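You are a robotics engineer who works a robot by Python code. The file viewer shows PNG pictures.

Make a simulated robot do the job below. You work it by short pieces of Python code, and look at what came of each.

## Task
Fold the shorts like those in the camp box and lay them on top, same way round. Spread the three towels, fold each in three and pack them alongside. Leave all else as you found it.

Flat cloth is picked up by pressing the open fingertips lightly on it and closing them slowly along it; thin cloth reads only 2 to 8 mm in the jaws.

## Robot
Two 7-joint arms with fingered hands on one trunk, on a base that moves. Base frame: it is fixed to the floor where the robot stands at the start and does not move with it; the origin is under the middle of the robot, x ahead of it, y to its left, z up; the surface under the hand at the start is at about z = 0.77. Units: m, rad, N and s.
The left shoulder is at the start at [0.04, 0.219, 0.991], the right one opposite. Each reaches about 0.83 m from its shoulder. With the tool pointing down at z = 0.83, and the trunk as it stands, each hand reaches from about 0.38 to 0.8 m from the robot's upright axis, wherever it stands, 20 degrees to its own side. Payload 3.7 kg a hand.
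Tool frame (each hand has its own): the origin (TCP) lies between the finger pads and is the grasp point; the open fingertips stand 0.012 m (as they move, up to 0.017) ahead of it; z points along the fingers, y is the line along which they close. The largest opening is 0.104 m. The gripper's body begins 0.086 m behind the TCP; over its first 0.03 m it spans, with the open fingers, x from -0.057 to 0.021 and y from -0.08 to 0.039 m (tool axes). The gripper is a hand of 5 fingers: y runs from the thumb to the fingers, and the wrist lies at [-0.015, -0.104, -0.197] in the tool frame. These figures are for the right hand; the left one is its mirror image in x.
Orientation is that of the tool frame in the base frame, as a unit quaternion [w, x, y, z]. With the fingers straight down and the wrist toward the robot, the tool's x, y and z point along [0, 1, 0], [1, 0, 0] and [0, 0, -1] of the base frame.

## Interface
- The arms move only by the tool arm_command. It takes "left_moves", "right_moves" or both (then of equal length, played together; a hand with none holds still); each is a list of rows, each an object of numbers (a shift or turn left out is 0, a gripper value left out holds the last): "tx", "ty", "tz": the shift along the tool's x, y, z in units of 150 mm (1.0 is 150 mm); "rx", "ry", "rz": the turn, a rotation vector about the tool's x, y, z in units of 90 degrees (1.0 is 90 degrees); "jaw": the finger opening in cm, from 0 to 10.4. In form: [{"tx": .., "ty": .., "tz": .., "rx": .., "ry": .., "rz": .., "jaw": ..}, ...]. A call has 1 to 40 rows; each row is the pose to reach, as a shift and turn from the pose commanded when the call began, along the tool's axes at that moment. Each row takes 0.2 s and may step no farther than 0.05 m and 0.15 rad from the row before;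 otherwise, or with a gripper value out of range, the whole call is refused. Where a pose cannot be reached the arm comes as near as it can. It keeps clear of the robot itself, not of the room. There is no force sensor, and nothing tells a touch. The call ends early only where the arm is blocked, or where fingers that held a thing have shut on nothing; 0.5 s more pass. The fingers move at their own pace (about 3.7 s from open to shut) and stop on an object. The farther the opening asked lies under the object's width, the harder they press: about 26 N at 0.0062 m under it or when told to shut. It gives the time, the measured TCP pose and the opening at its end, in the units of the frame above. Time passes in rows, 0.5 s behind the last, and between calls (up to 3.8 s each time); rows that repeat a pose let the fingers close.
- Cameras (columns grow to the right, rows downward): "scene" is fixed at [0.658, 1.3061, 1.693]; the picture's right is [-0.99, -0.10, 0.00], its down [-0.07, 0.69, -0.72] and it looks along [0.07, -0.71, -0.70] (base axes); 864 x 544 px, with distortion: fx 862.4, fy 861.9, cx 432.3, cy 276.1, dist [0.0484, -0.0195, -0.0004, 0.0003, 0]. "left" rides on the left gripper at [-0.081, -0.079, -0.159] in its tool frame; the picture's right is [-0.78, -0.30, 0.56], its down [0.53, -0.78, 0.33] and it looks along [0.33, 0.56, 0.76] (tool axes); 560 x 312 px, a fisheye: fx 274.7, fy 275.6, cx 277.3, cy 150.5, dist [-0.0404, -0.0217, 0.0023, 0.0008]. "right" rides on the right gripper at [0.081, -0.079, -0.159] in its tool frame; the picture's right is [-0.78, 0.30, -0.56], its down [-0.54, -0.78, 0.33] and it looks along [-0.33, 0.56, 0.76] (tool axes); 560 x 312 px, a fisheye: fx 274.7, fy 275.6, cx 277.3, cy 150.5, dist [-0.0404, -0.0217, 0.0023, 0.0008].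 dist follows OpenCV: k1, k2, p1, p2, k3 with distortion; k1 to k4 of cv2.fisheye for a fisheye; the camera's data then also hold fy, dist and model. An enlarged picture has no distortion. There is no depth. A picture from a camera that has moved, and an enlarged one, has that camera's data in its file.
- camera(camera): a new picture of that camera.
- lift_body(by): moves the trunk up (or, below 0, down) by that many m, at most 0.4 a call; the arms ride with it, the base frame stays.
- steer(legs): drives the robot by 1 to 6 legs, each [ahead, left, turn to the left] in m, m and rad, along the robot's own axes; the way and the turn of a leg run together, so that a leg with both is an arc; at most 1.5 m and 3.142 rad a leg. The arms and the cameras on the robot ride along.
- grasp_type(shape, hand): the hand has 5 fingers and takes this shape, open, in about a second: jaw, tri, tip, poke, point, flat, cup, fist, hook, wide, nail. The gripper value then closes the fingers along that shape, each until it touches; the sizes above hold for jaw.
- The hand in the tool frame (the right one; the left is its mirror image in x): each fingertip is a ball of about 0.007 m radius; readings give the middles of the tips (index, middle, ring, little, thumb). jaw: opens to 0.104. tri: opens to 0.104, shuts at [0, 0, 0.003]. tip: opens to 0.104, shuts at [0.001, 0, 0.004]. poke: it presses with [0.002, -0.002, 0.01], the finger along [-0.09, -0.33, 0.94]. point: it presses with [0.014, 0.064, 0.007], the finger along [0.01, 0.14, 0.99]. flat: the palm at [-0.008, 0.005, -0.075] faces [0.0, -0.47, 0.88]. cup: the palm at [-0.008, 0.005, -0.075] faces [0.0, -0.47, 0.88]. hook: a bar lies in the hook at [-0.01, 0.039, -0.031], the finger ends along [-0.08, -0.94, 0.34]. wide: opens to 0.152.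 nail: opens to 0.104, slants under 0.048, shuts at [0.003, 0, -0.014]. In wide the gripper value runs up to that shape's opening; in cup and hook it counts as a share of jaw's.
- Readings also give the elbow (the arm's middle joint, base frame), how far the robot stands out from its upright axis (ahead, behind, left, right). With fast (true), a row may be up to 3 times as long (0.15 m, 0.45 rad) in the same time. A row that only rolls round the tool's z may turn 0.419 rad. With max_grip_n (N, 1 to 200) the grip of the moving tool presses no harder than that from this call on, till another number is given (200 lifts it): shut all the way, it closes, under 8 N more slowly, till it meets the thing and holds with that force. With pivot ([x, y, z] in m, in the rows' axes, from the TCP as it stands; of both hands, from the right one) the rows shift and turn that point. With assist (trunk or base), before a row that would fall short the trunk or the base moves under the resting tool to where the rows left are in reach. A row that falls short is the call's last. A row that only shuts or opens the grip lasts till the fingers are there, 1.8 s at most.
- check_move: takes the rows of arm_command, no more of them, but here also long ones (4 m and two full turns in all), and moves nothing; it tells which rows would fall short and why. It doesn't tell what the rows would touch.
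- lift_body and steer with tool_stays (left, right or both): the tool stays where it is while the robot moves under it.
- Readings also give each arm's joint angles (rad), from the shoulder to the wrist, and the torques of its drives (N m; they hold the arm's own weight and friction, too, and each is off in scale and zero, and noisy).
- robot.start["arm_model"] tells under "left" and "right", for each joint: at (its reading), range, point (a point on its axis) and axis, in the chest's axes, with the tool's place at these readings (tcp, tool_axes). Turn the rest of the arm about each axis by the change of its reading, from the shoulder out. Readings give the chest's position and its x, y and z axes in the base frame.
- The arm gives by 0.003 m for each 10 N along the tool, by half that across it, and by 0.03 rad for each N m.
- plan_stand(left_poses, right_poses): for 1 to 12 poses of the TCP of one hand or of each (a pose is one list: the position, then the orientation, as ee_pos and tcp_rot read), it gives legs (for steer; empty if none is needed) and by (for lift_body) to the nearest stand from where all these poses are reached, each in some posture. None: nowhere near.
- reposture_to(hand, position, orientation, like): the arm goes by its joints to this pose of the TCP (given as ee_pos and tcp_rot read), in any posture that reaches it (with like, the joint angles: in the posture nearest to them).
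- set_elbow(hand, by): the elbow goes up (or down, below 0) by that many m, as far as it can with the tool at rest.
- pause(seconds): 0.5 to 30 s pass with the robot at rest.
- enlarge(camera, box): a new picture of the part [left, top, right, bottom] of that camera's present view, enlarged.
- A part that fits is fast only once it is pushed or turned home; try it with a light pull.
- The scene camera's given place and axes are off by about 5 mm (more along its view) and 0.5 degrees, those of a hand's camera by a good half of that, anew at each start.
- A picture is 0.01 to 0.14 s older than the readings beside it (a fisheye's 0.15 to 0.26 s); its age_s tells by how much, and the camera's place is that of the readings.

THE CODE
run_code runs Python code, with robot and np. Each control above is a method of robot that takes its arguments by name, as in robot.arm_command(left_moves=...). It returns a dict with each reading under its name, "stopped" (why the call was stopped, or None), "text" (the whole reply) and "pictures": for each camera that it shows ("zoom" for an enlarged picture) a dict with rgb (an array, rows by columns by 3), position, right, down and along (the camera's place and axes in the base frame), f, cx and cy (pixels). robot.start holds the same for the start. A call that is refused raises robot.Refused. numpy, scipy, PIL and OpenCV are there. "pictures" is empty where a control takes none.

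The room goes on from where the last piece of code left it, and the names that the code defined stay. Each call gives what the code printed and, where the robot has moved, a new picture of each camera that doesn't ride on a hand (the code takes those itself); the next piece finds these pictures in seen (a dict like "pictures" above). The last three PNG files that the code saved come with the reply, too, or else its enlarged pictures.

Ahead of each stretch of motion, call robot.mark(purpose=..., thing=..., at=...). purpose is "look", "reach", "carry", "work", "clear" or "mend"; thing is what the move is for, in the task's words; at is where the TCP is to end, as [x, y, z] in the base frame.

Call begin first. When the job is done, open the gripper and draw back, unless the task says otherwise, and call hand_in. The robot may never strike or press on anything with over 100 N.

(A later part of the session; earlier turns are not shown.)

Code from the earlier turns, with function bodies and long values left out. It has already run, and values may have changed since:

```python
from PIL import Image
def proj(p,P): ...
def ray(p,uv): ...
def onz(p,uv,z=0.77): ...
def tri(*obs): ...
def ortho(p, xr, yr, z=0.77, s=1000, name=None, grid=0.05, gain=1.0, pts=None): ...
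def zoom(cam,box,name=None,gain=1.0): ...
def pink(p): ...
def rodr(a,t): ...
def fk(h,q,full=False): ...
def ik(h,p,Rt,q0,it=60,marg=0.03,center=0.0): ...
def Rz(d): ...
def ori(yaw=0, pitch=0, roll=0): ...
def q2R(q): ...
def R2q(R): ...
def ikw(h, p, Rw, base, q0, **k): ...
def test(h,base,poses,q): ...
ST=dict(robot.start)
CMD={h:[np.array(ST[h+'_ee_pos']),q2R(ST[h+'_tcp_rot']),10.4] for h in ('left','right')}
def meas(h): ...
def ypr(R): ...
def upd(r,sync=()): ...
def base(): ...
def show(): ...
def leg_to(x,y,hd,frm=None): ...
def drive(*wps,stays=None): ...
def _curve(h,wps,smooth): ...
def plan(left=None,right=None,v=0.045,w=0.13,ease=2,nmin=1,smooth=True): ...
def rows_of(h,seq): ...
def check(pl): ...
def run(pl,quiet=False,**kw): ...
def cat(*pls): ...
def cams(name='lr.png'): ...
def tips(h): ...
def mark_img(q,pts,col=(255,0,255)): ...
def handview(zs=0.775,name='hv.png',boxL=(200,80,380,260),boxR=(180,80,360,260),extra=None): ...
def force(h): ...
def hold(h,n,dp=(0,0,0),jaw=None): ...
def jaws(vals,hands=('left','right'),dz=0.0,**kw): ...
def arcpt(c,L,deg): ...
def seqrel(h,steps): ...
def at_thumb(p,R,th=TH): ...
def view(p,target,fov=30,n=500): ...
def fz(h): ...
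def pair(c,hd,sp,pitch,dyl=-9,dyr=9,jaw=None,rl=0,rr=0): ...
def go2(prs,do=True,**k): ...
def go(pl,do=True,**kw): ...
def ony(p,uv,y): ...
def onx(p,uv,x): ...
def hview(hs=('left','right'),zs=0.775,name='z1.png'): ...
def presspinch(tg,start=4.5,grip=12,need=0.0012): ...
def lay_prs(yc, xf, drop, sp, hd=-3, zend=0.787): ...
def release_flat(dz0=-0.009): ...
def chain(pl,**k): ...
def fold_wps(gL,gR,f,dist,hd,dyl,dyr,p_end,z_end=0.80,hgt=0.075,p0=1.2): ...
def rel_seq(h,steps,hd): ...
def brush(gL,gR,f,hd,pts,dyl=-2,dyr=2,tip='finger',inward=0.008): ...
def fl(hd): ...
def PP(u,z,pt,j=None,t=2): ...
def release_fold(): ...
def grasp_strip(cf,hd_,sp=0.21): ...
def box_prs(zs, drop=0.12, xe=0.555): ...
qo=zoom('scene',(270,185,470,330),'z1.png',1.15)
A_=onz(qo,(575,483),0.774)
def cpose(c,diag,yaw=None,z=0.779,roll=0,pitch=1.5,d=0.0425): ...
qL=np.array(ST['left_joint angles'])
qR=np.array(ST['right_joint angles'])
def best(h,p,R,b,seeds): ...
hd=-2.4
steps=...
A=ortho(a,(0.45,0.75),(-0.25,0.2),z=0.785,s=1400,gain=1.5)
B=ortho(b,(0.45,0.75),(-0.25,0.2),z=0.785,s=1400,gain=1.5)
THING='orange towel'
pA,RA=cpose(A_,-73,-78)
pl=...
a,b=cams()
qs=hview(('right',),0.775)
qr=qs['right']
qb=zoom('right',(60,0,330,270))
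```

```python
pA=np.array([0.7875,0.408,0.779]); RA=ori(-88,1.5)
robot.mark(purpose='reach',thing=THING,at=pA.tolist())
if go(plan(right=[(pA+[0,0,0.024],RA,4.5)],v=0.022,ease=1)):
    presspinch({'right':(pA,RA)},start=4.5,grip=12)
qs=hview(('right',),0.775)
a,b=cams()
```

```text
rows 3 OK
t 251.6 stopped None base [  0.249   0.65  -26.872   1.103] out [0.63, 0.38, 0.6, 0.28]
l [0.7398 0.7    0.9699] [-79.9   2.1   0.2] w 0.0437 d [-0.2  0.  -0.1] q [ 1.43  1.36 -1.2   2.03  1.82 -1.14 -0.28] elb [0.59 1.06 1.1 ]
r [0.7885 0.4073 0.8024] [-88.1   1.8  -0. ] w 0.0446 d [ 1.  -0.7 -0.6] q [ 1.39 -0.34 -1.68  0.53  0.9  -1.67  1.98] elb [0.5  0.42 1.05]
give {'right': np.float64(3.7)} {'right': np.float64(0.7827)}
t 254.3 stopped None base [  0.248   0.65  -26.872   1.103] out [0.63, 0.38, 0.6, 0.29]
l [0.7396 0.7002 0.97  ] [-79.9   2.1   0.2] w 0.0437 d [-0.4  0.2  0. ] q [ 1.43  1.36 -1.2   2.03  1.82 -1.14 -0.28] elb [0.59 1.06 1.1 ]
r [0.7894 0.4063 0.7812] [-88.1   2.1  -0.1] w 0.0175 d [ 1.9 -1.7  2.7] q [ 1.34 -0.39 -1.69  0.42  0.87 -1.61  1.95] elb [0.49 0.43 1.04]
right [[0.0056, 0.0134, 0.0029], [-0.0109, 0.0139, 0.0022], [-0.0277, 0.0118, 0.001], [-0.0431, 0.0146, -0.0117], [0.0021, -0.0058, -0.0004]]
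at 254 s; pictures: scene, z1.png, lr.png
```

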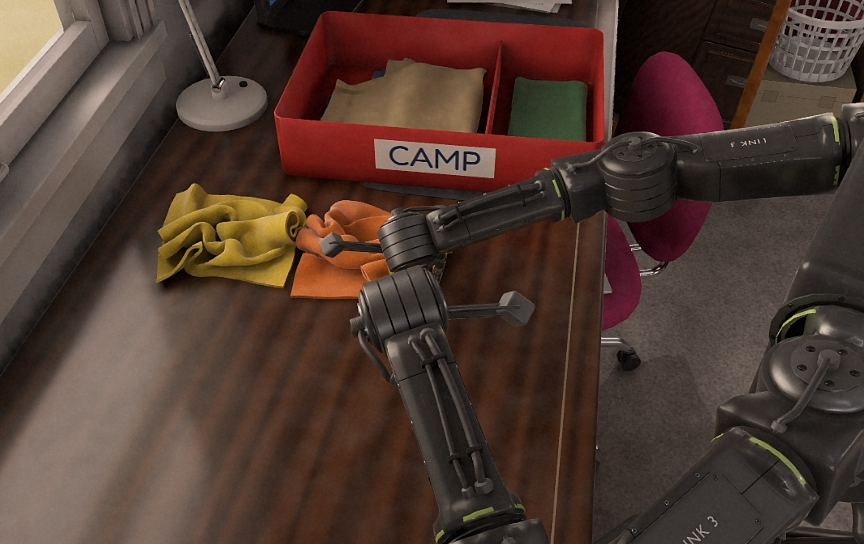

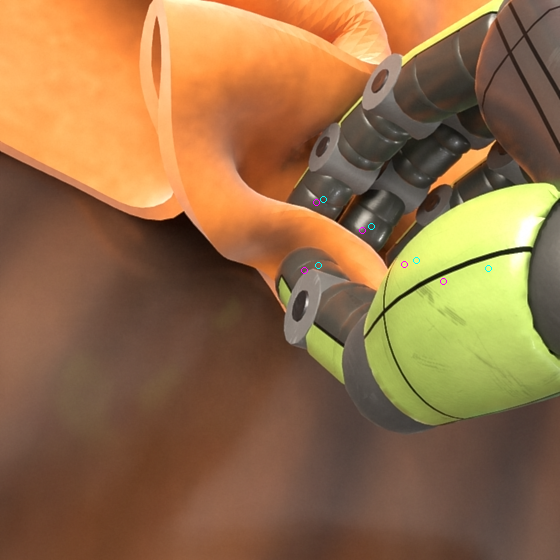

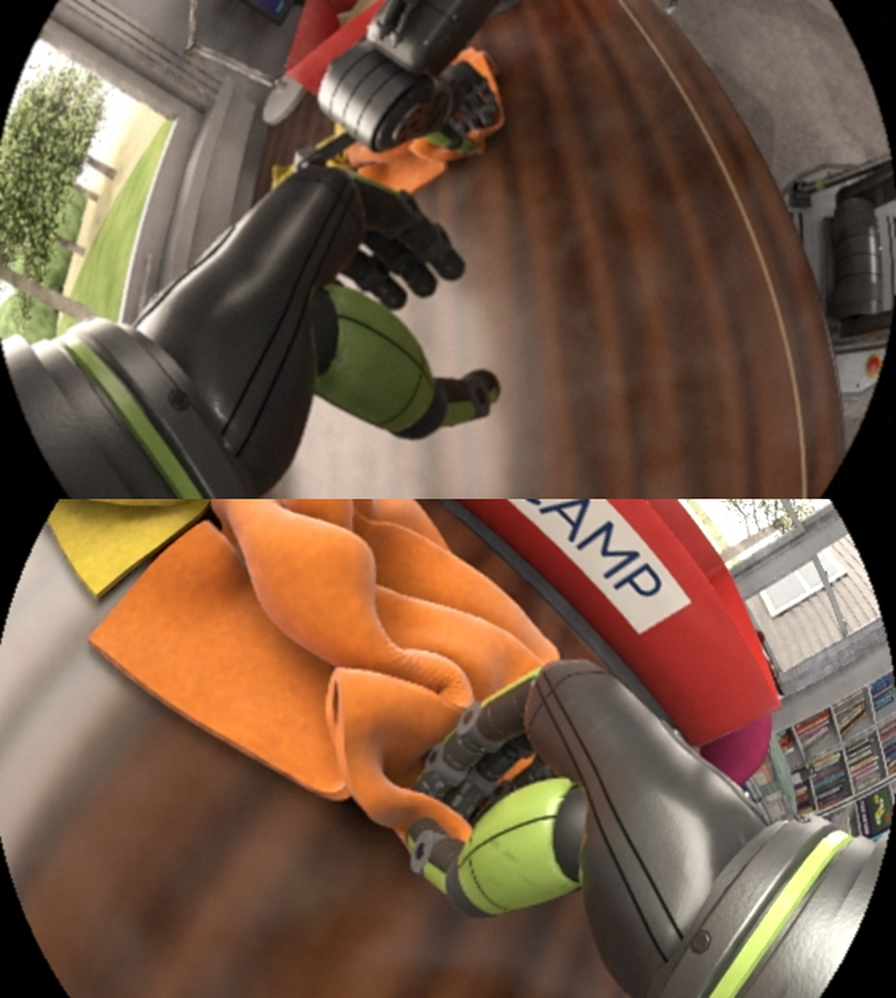

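```python
robot.mark(purpose='work',thing=THING,at=[0.535,0.45,0.81])
pl=plan(right=[(np.array([0.775,0.412,0.80]),ori(-85,1.5),None),(np.array([0.68,0.43,0.812]),ori(-70,1.5),None),(np.array([0.535,0.45,0.81]),ori(-58,1.5),None)],v=[0.018,0.03,0.03],ease=1)
go(pl)
a,b=cams()
q=zoom('scene',(260,170,600,384),'z1.png',1.15)
```

```text
rows 11 OK
t 257.0 stopped None base [  0.248   0.65  -26.872   1.102] out [0.49, 0.38, 0.6, 0.34]
l [0.7398 0.7001 0.9697] [-79.9   2.1   0. ] w 0.0437 d [-0.2  0.1 -0.3] q [ 1.43  1.36 -1.2   2.02  1.82 -1.13 -0.28] elb [0.59 1.06 1.1 ]
r [0.5355 0.4497 0.81  ] [-58.2   1.4  -0. ] w 0.0086 d [ 0.5 -0.3  0. ] q [ 1.46  0.23 -1.86  2.2   0.92 -1.95  2.52] elb [0.44 0.25 1.06]
at 257 s; pictures: scene, lr.png, z1.png
```

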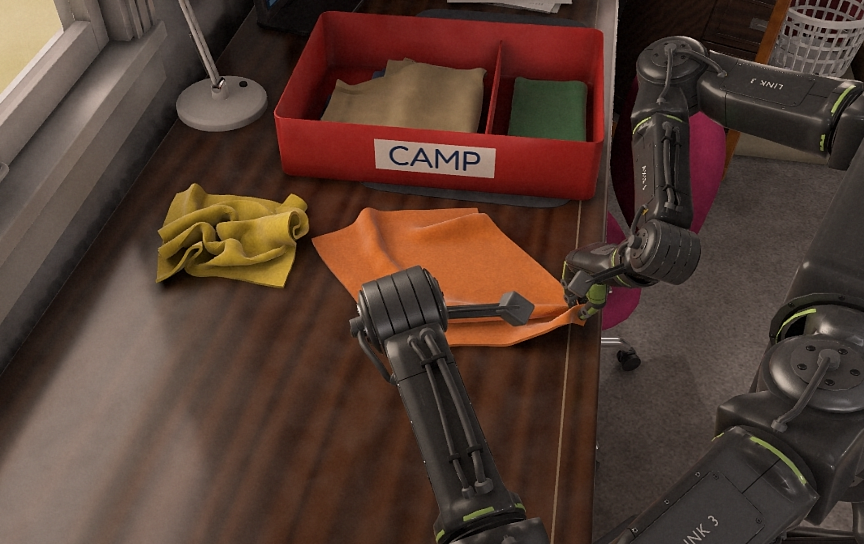

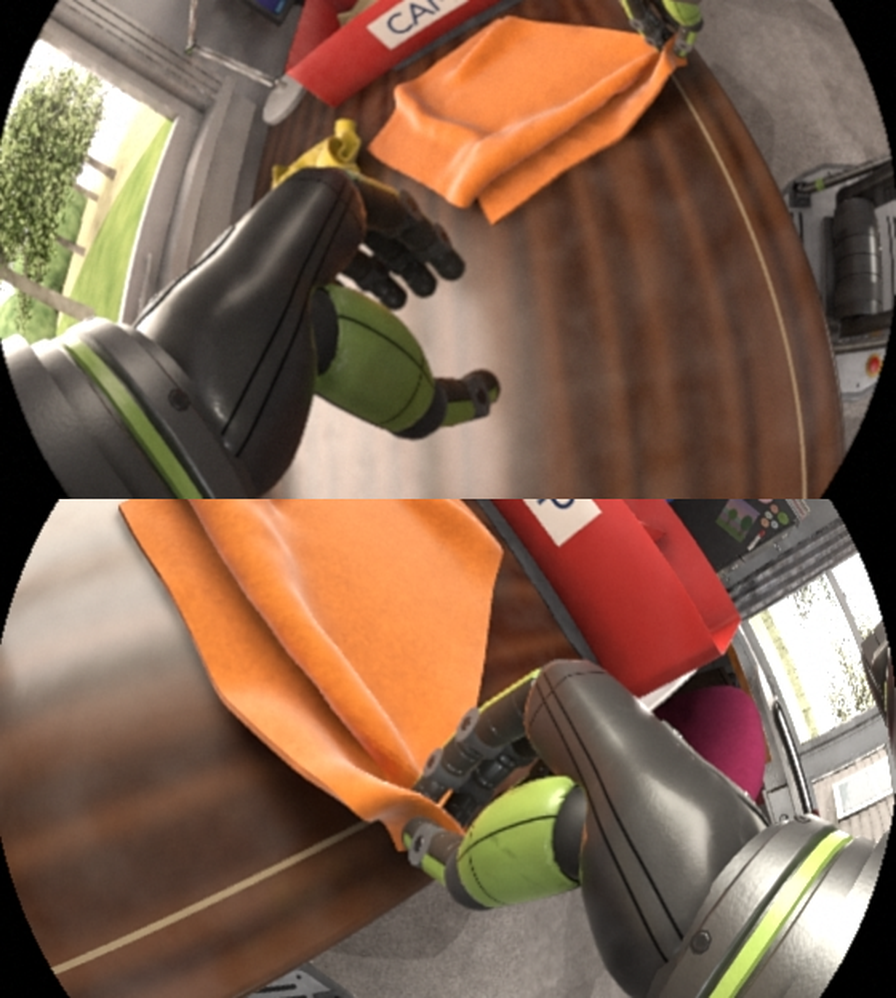

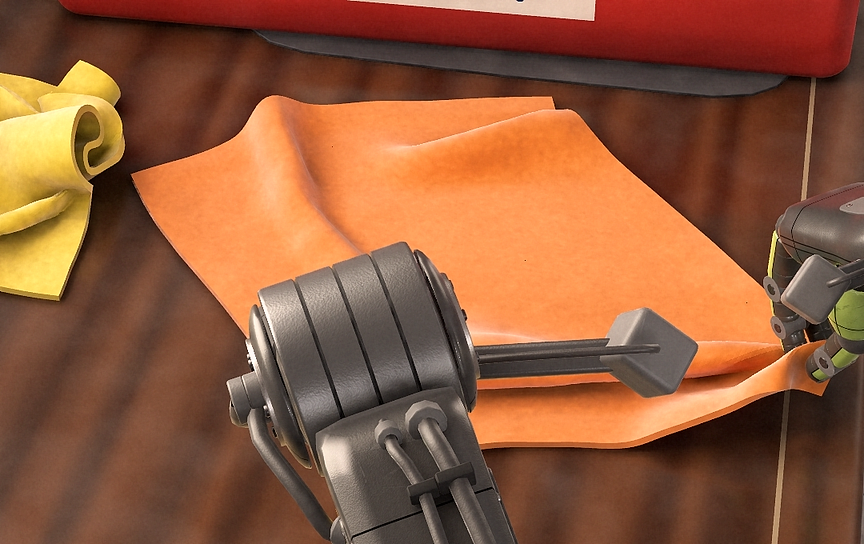

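```python
ql=zoom('left',(220,0,450,160),'z1.png')
qr=zoom('right',(50,0,330,240),'z2.png')
A=ortho(ql,(0.48,1.0),(0.15,0.6),z=0.774,s=1300,gain=1.0);B=ortho(qr,(0.48,1.0),(0.15,0.6),z=0.774,s=1300,gain=1.0)
Image.fromarray(np.hstack([np.array(A),np.array(B)])).save('o.png')
```

```text
at 257 s; pictures: z1.png, z2.png, o.png
```

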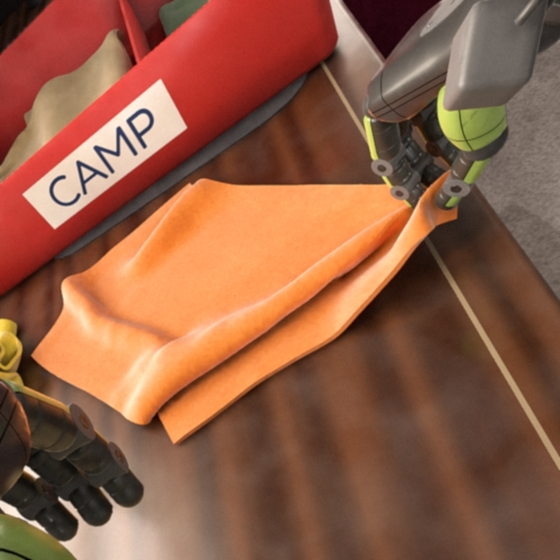

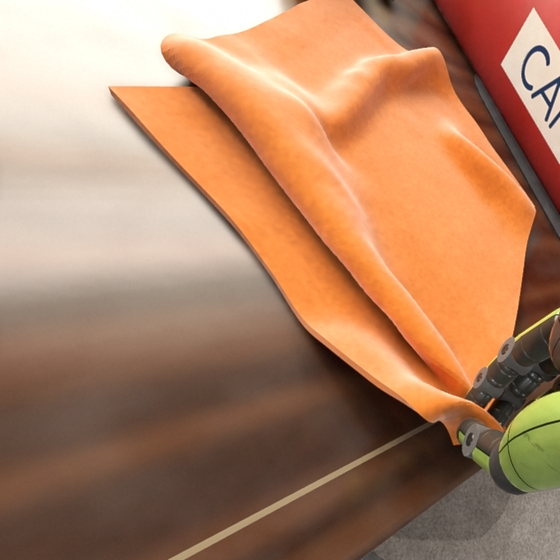

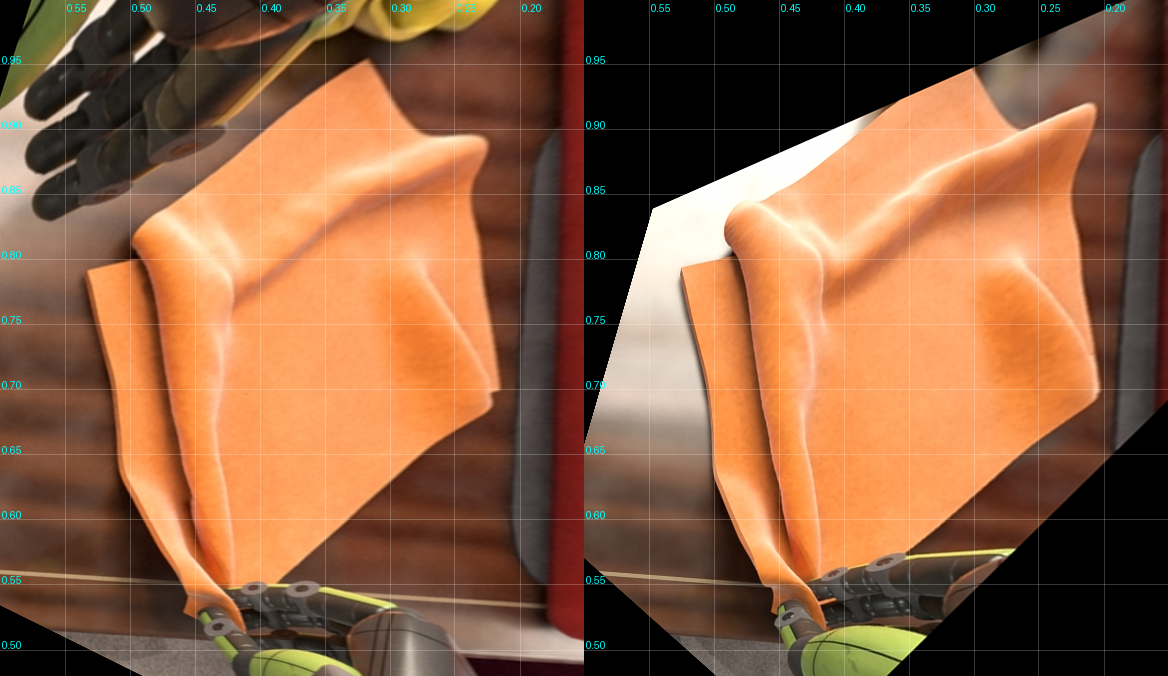

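```python
print('B',tri((ql,(175,441)),(qr,(110,87))),onz(ql,(175,441),0.774),onz(qr,(110,87),0.774))
print('loop',tri((ql,(140,420)),(qr,(168,38))))
print('junction',tri((ql,(158,350)),(qr,(328,135))))
print('edge',onz(ql,(255,385),0.774),onz(qr,(215,205),0.774),onz(ql,(160,415),0.774),onz(qr,(188,86),0.774))
ql2=zoom('left',(255,85,345,150),'z1.png'); qr2=zoom('right',(65,0,165,70),'z2.png')
print(ST['left_fingertips'])
```

```text
B (array([0.7924, 0.5266, 0.7721]), [0.003, 0.003]) [0.7896 0.5312 0.774 ] [0.7935 0.5246 0.774 ]
loop (array([0.8184, 0.4927, 0.7836]), [0.0052, 0.0052])
junction (array([0.7925, 0.4035, 0.7571]), [0.0014, 0.0014])
edge [0.7073 0.5147 0.774 ] [0.7184 0.5088 0.774 ] [0.7984 0.4971 0.774 ] [0.8025 0.4881 0.774 ]
[[-0.0055, 0.0291, 0.0041], [0.0108, 0.0306, 0.0041], [0.0271, 0.0304, -0.0001], [0.0427, 0.0323, -0.0121], [0.0, -0.0303, 0.0029]]
at 257 s; pictures: z1.png, z2.png
```

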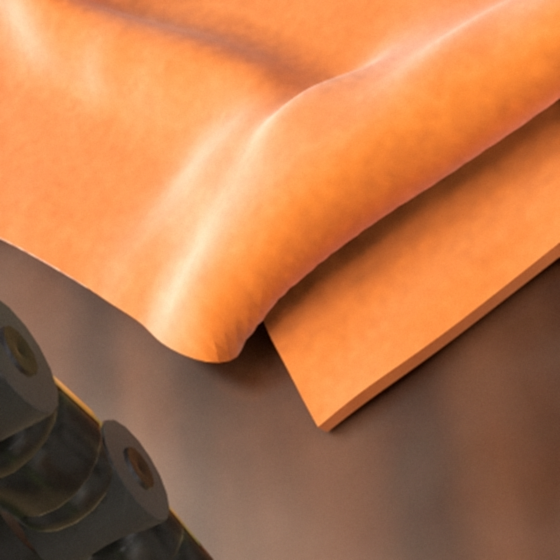

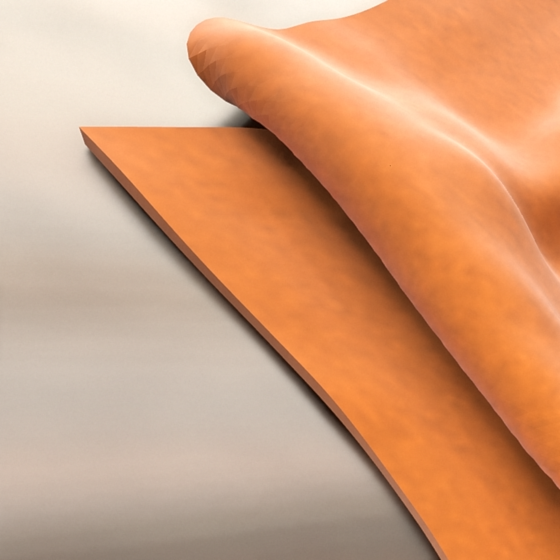

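```python
TH=np.array([0,-0.0303,0.0029])
def tpose(T,yaw,pitch,jaw=4.5):
    R=ori(yaw,pitch); return (np.array(T,float)-R@TH,R,jaw)
T0=np.array([0.784,0.516,0.777])
robot.mark(purpose='reach',thing=THING,at=tpose(T0,-114,28)[0].tolist())
pl=plan(left=[tpose(T0+[-0.005,0.06,0.09],-105,22),tpose(T0+[0,0,0.022],-114,28)],v=[0.04,0.025],ease=1)
go(pl)
qs=hview(('left',),0.775)
a,b=cams()
print(tips('left'))
```

```text
rows 9 OK
t 259.9 stopped None base [  0.248   0.648 -26.872   1.104] out [0.61, 0.38, 0.46, 0.34]
l [0.7746 0.4923 0.8167] [-113.8   28.1   -0.1] w 0.0437 d [ 0.9 -0.5  0.9] q [ 1.02  0.62 -1.1   1.14  2.24 -1.1  -1.42] elb [0.66 0.87 0.97]
r [0.5356 0.4496 0.8102] [-58.2   1.4  -0.2] w 0.0086 d [ 0.6 -0.4  0.2] q [ 1.46  0.22 -1.86  2.2   0.92 -1.95  2.53] elb [0.44 0.25 1.06]
[[0.7584 0.4693 0.8268]
 [0.7728 0.4615 0.8275]
 [0.7886 0.4568 0.831 ]
 [0.8045 0.4542 0.8425]
 [0.7848 0.5155 0.7999]]
at 260 s; pictures: scene, z1.png, lr.png
```

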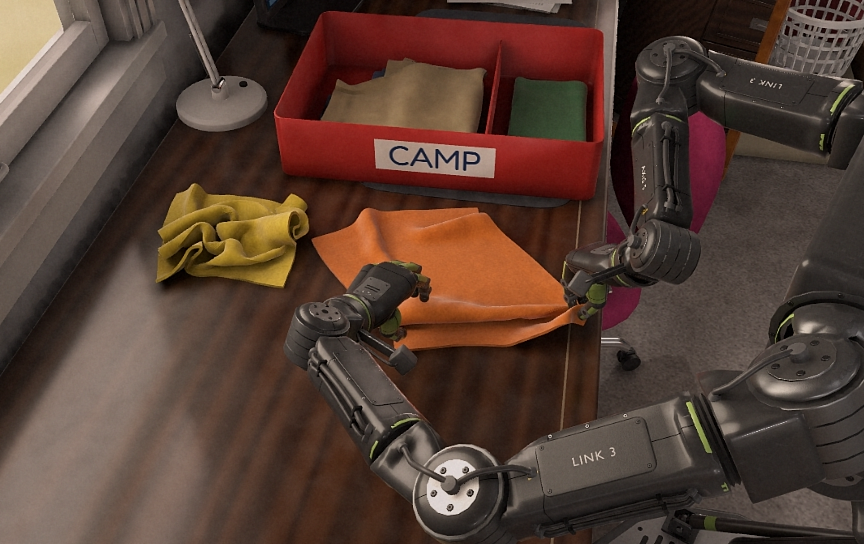

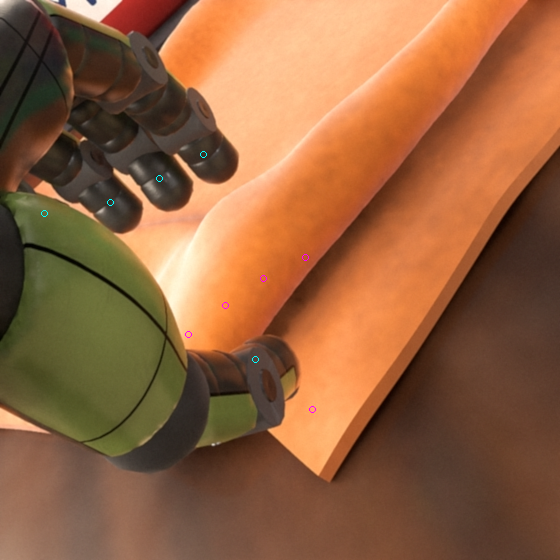

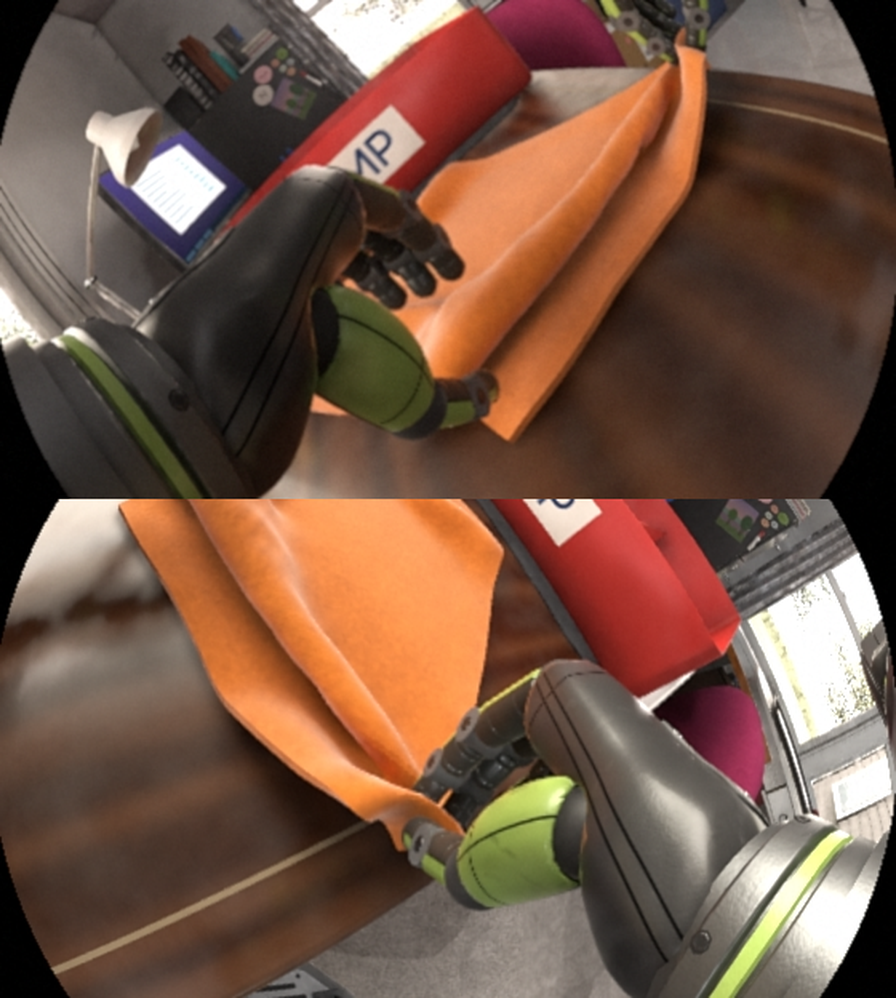

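```python
print(onz(qs['left'],(326,474),0.774),onz(qs['left'],(326,474),0.772))
T0=np.array([0.784,0.518,0.7772]); T1=np.array([0.759,0.578,0.7772])
robot.mark(purpose='work',thing=THING,at=tpose(T1,-104,28)[0].tolist())
pl=plan(left=[tpose(T0,-114,28)],v=0.012,ease=0)
go(pl); print(tips('left')[4])
```

```text
[0.7913 0.5316 0.774 ] [0.7917 0.5299 0.772 ]
rows 2 OK
t 260.6 stopped None base [  0.248   0.649 -26.872   1.103] out [0.6, 0.38, 0.46, 0.34]
l [0.7746 0.4943 0.7966] [-113.8   28.2    0. ] w 0.0437 d [ 0.9 -0.5  2.6] q [ 1.01  0.61 -1.12  1.1   2.26 -1.1  -1.48] elb [0.66 0.87 0.97]
r [0.5356 0.4499 0.8104] [-58.2   1.5  -0.1] w 0.0086 d [ 0.6 -0.1  0.4] q [ 1.46  0.22 -1.86  2.2   0.93 -1.95  2.53] elb [0.44 0.25 1.06]
[0.7845 0.516  0.7802]
at 261 s; pictures: scene
```

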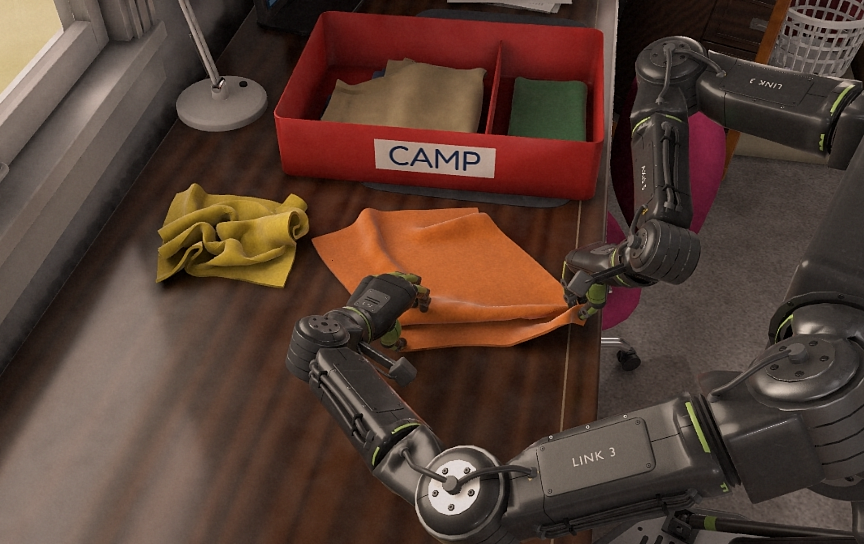

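```python
T1=np.array([0.759,0.578,0.778])
pl=plan(left=[tpose((0.774,0.548,0.778),-109,28),tpose(T1,-104,26)],v=0.016,ease=1)
go(pl); print(tips('left'))
qs=hview(('left',),0.775)
a,b=cams()
qr=zoom('right',(0,0,280,240),'z2.png')
```

```text
rows 5 OK
t 262.1 stopped None base [  0.248   0.649 -26.872   1.103] out [0.56, 0.38, 0.53, 0.34]
l [0.7536 0.552  0.7964] [-104.    26.1    0.1] w 0.0445 d [ 0.9 -0.8  2.5] q [ 0.88  0.88 -1.1   1.49  2.21 -0.84 -1.3 ] elb [0.64 0.96 0.97]
r [0.5356 0.4498 0.8102] [-58.2   1.4  -0. ] w 0.0086 d [ 0.6 -0.2  0.2] q [ 1.46  0.22 -1.86  2.2   0.92 -1.95  2.52] elb [0.44 0.25 1.07]
[[0.7415 0.5262 0.8055]
 [0.757  0.521  0.8062]
 [0.7733 0.519  0.8099]
 [0.7893 0.5187 0.8215]
 [0.7604 0.5765 0.781 ]]
at 262 s; pictures: scene, z1.png, lr.png, z2.png
```

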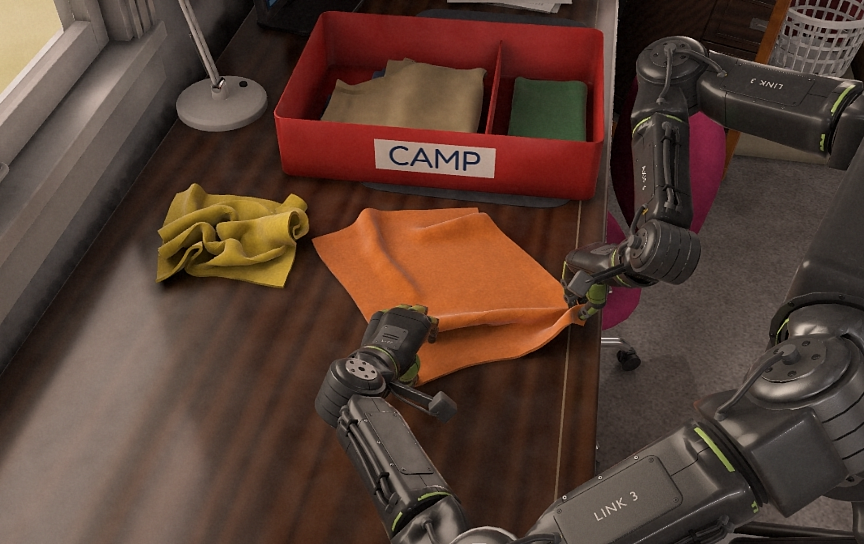

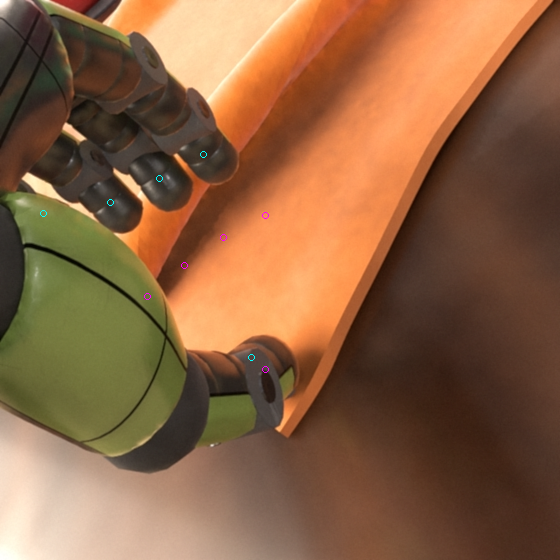

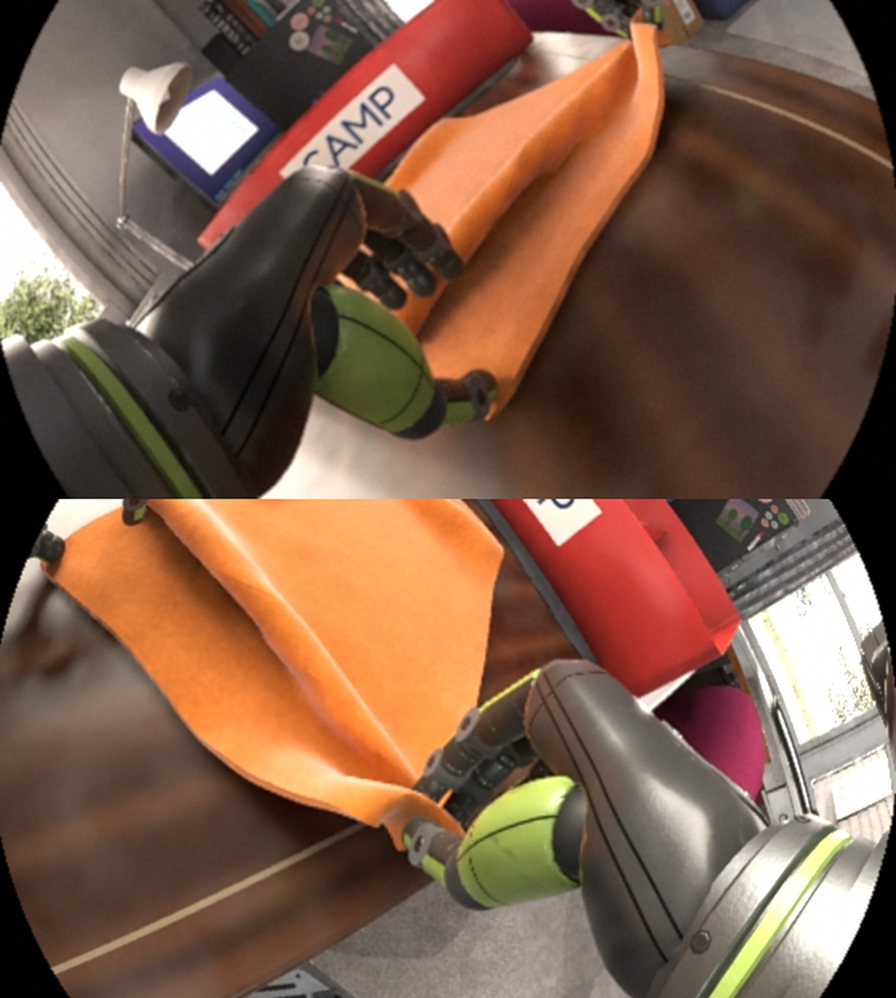

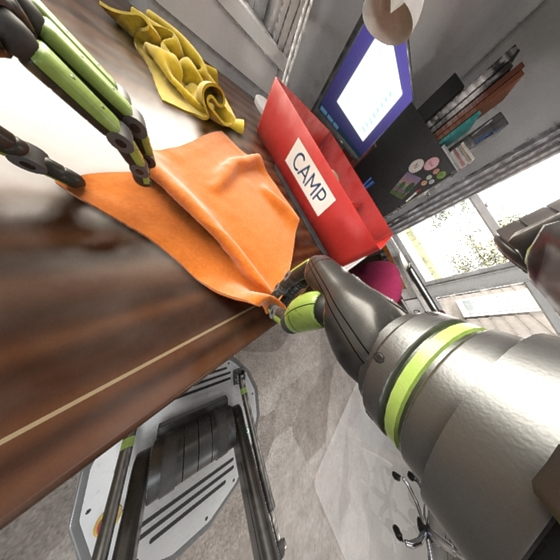

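```python
T2=np.array([0.752,0.591,0.7775])
pB,RB,_=tpose(T2,-102,1.5); print(pB)
robot.mark(purpose='reach',thing=THING,at=pB.tolist())
pl=plan(left=[tpose((0.755,0.586,0.778),-103,16),tpose((0.753,0.589,0.778),-102,8),tpose(T2,-102,1.5)],v=0.016,w=0.11,ease=0)
if go(pl):
    print(tips('left'))
    qs=hview(('left',),0.775,'z2.png')
```

```text
[0.7457 0.5614 0.7812]
rows 4 OK
t 263.4 stopped None base [  0.248   0.648 -26.872   1.104] out [0.56, 0.38, 0.51, 0.34]
l [0.7468 0.5594 0.7839] [-102.2    1.7    0.1] w 0.0464 d [ 1.1 -2.   2.7] q [ 1.18  0.84 -1.42  1.61  1.74 -0.89 -0.73] elb [0.67 0.93 1.02]
r [0.5356 0.4496 0.8102] [-58.2   1.4  -0. ] w 0.0086 d [ 0.6 -0.4  0.2] q [ 1.46  0.22 -1.86  2.2   0.92 -1.95  2.52] elb [0.44 0.25 1.06]
[[0.7353 0.532  0.7807]
 [0.7509 0.5271 0.7807]
 [0.7669 0.524  0.7849]
 [0.7818 0.5192 0.797 ]
 [0.7529 0.5905 0.7799]]
at 263 s; pictures: scene, z2.png
```

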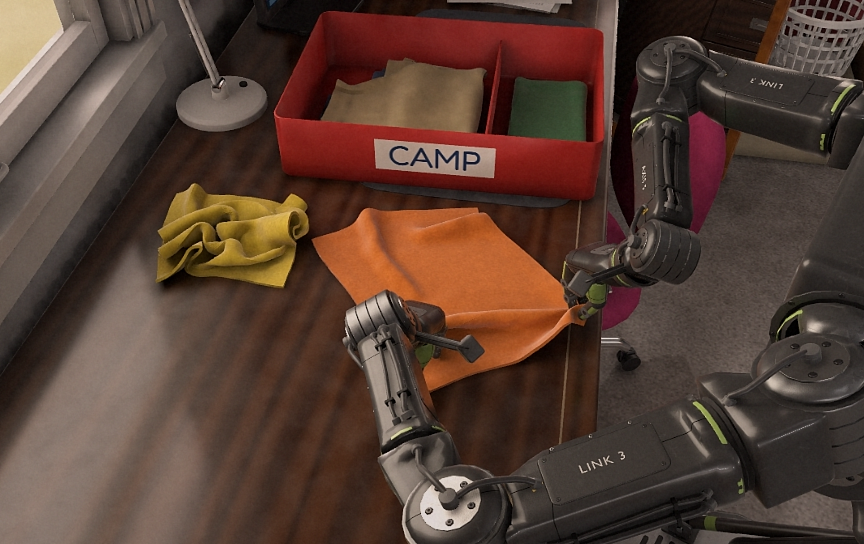

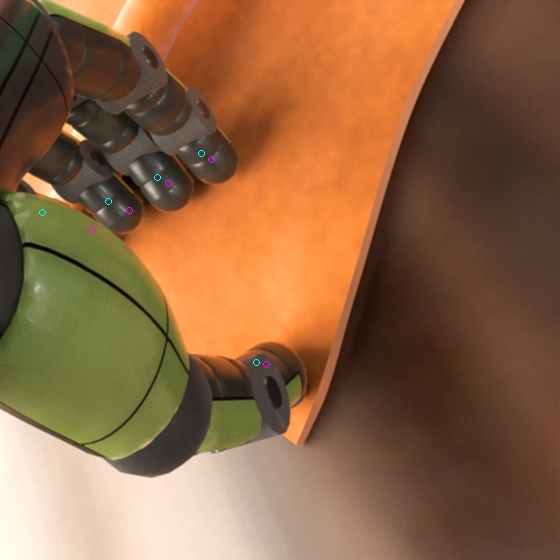

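```python
jaws([3.5,2.5,1.5,0,0],hands=('left',),dz=-0.002,max_grip_n=12)
print(ST['left_fingertips'],ST['right_fingertips'])
qs=hview(('left','right'),0.775)
```

```text
t 265.6 stopped None base [  0.248   0.649 -26.872   1.104] out [0.55, 0.38, 0.51, 0.34]
l [0.7462 0.5601 0.7818] [-102.2    1.8    0.1] w 0.0119 d [ 0.5 -1.3  2.6] q [ 1.18  0.84 -1.42  1.61  1.74 -0.89 -0.74] elb [0.67 0.93 1.02]
r [0.5356 0.4499 0.8102] [-58.2   1.4  -0. ] w 0.0086 d [ 0.6 -0.1  0.2] q [ 1.46  0.22 -1.86  2.2   0.92 -1.95  2.52] elb [0.44 0.25 1.06]
[[-0.0054, 0.0079, 0.0039], [0.0112, 0.0118, 0.0026], [0.0277, 0.008, 0.0011], [0.0432, 0.0107, -0.011], [-0.0012, -0.0059, 0.0001]] [[0.0063, 0.0122, 0.0037], [-0.0109, 0.0096, 0.0036], [-0.0283, 0.0062, 0.0001], [-0.0415, 0.0078, -0.0113], [0.003, -0.0067, 0.0012]]
at 266 s; pictures: scene, z1.png
```

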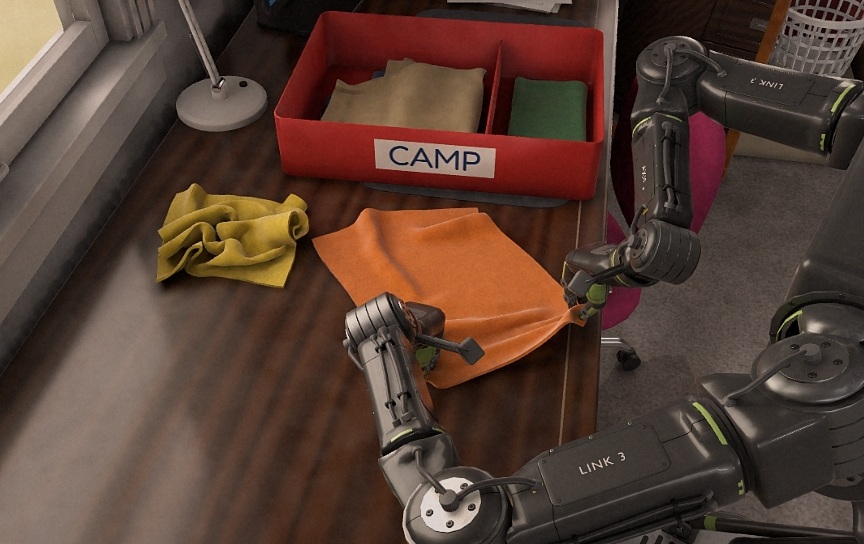

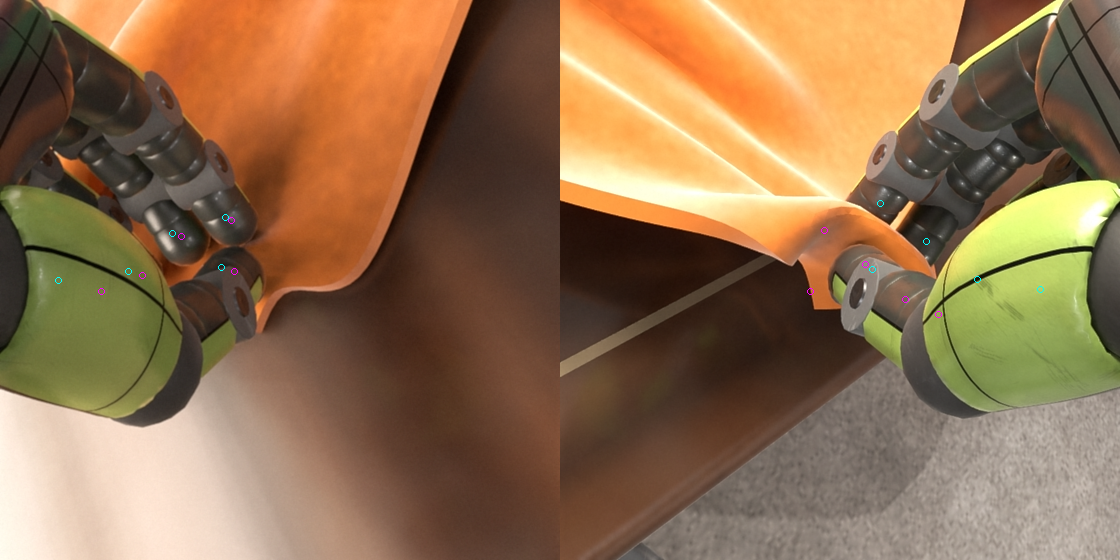

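```python
q1=zoom('left',(245,160,335,250),'z1.png',1.3)
q2=zoom('scene',(370,320,490,410),'z2.png',1.4)
q3=zoom('right',(20,0,120,90),'z3.png',1.1)
print(tips('left'))
```

```text
[[0.7392 0.5534 0.7781]
 [0.7546 0.5461 0.7796]
 [0.7716 0.5464 0.781 ]
 [0.7862 0.5409 0.7932]
 [0.7463 0.5661 0.7815]]
at 266 s; pictures: z1.png, z2.png, z3.png
```

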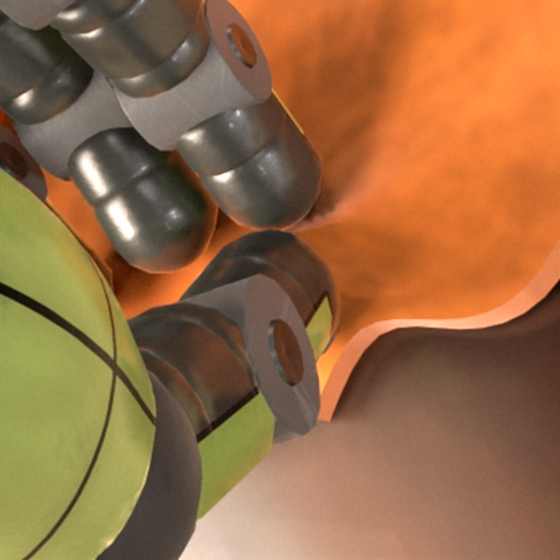

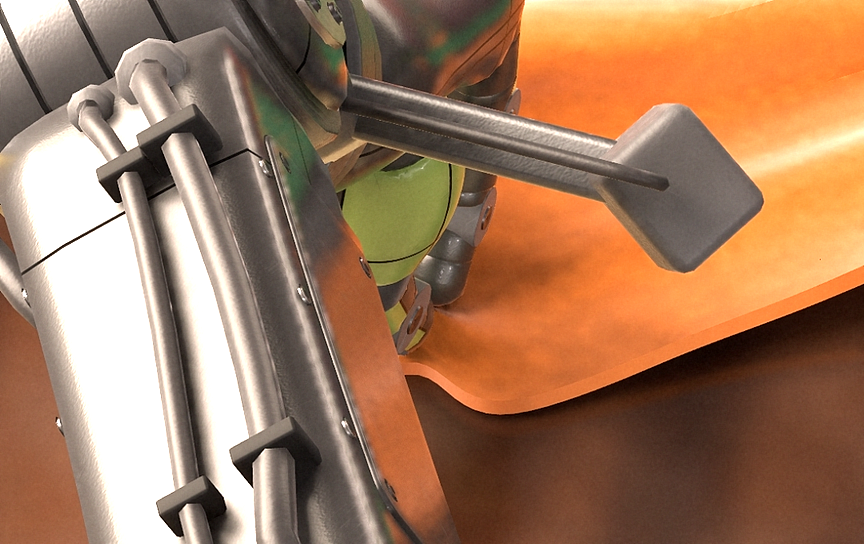

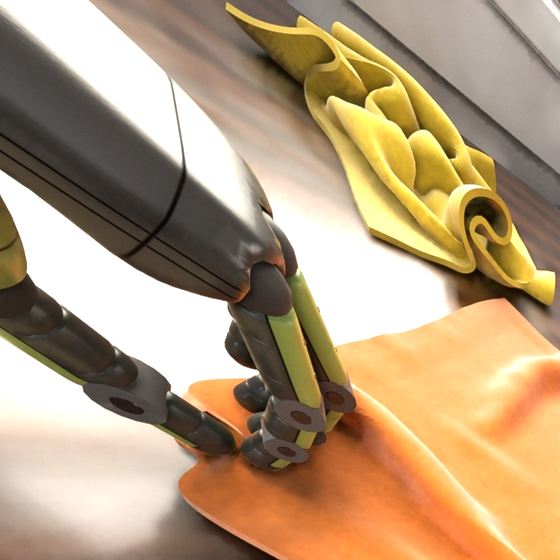

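```python
robot.mark(purpose='carry',thing=THING,at=(CMD['left'][0]+[0,0,0.025]).tolist())
run({'left':hold('left',2,(0,0,0.025))})
print(ST['left_fingertips'])
q1=zoom('left',(215,130,375,290),'z1.png',1.2)
q3=zoom('right',(10,0,130,100),'z3.png',1.1)
```

```text
t 267.2 stopped None base [  0.248   0.649 -26.872   1.104] out [0.55, 0.38, 0.52, 0.34]
l [0.7463 0.5606 0.8041] [-102.2    1.6    0.1] w 0.0016 d [ 0.6 -0.8 -0.1] q [ 1.21  0.86 -1.4   1.64  1.74 -0.93 -0.7 ] elb [0.67 0.93 1.03]
r [0.5357 0.4498 0.8102] [-58.2   1.4  -0. ] w 0.0086 d [ 0.7 -0.2  0.2] q [ 1.46  0.22 -1.86  2.2   0.92 -1.95  2.53] elb [0.44 0.25 1.06]
[[-0.0062, 0.0051, 0.0032], [0.0113, 0.0068, 0.0041], [0.0271, 0.0005, 0.0013], [0.0424, 0.0024, -0.0122], [-0.0001, -0.0024, 0.0013]]
at 267 s; pictures: scene, z1.png, z3.png
```

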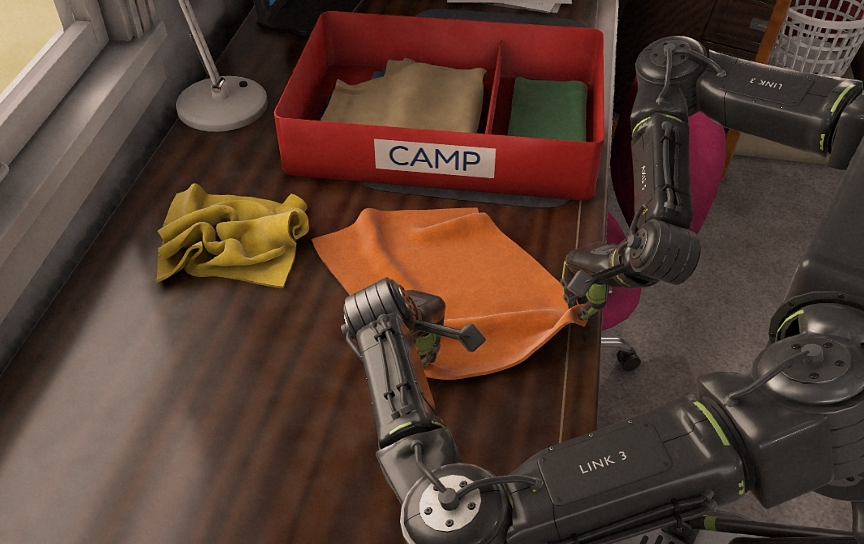

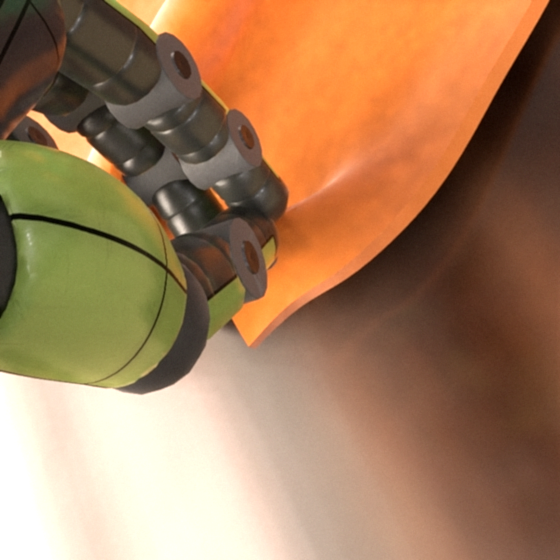

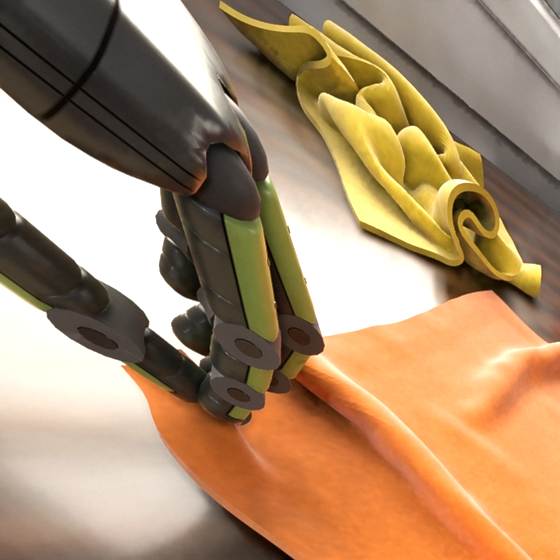

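```python
print('corner',tri((q1,(250,345)),(q3,(123,367))))
print('crease',tri((q1,(335,180)),(q3,(250,452))))
print(tips('left'))
q2=zoom('scene',(370,320,490,410),'z2.png',1.4)
qa=zoom('left',(200,0,500,300),'z1.png',1.0)
qb=zoom('right',(30,0,300,240),'z3.png',1.0)
```

```text
corner (array([0.764 , 0.5803, 0.7906]), [0.0027, 0.0027])
crease (array([0.7263, 0.5585, 0.7845]), [0.0039, 0.0039])
[[0.7391 0.5568 0.801 ]
 [0.7559 0.5515 0.8002]
 [0.7727 0.5544 0.8028]
 [0.7873 0.5497 0.8164]
 [0.7467 0.5629 0.8027]]
at 267 s; pictures: z2.png, z1.png, z3.png
```

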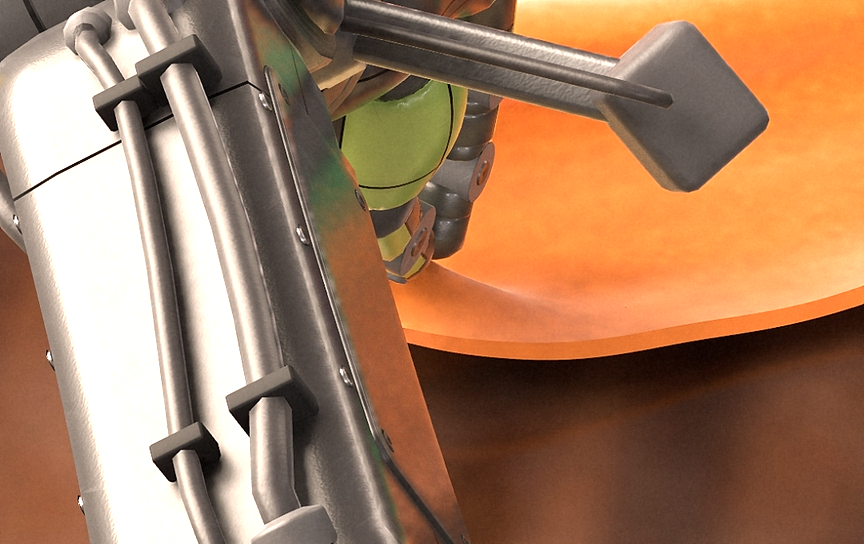

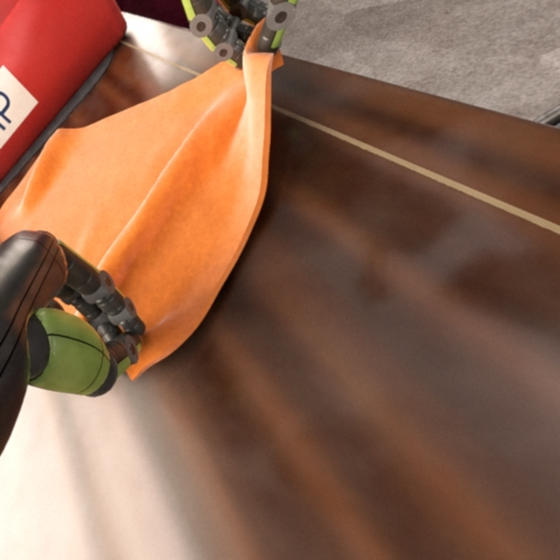

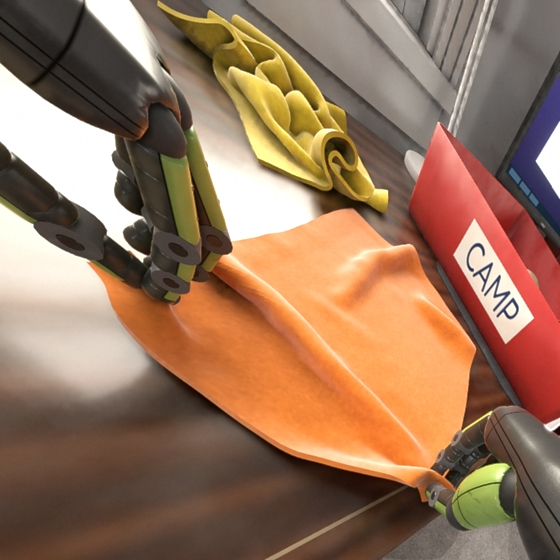

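```python
robot.mark(purpose='mend',thing=THING,at=[0.735,0.575,0.80])
R_=ori(-102,0.5)
pl={'left':[(np.array([0.742,0.572,0.798]),R_,0),(np.array([0.736,0.585,0.791]),R_,0),(np.array([0.736,0.586,0.791]),R_,2.5),(np.array([0.736,0.584,0.795]),R_,5.0),(np.array([0.735,0.578,0.80]),R_,5.0),(np.array([0.735,0.575,0.80]),R_,5.0)]}
go(pl)
print(tips('left'))
qs=hview(('left',),0.775)
qb=zoom('right',(10,0,200,170),'z3.png',1.0)
```

```text
rows 6 OK
t 269.5 stopped None base [  0.248   0.649 -26.872   1.103] out [0.54, 0.38, 0.52, 0.34]
l [0.735  0.5736 0.8007] [-102.2    0.6    0.1] w 0.0484 d [ 0.  -1.4  0.7] q [ 1.22  0.9  -1.43  1.71  1.72 -0.91 -0.66] elb [0.66 0.95 1.03]
r [0.5357 0.4497 0.8102] [-58.2   1.4  -0. ] w 0.0086 d [ 0.7 -0.3  0.2] q [ 1.46  0.22 -1.86  2.2   0.92 -1.95  2.52] elb [0.44 0.25 1.06]
[[0.7223 0.544  0.7973]
 [0.7397 0.54   0.797 ]
 [0.7541 0.5354 0.8013]
 [0.7701 0.5316 0.814 ]
 [0.743  0.6056 0.7987]]
at 270 s; pictures: scene, z1.png, z3.png
```

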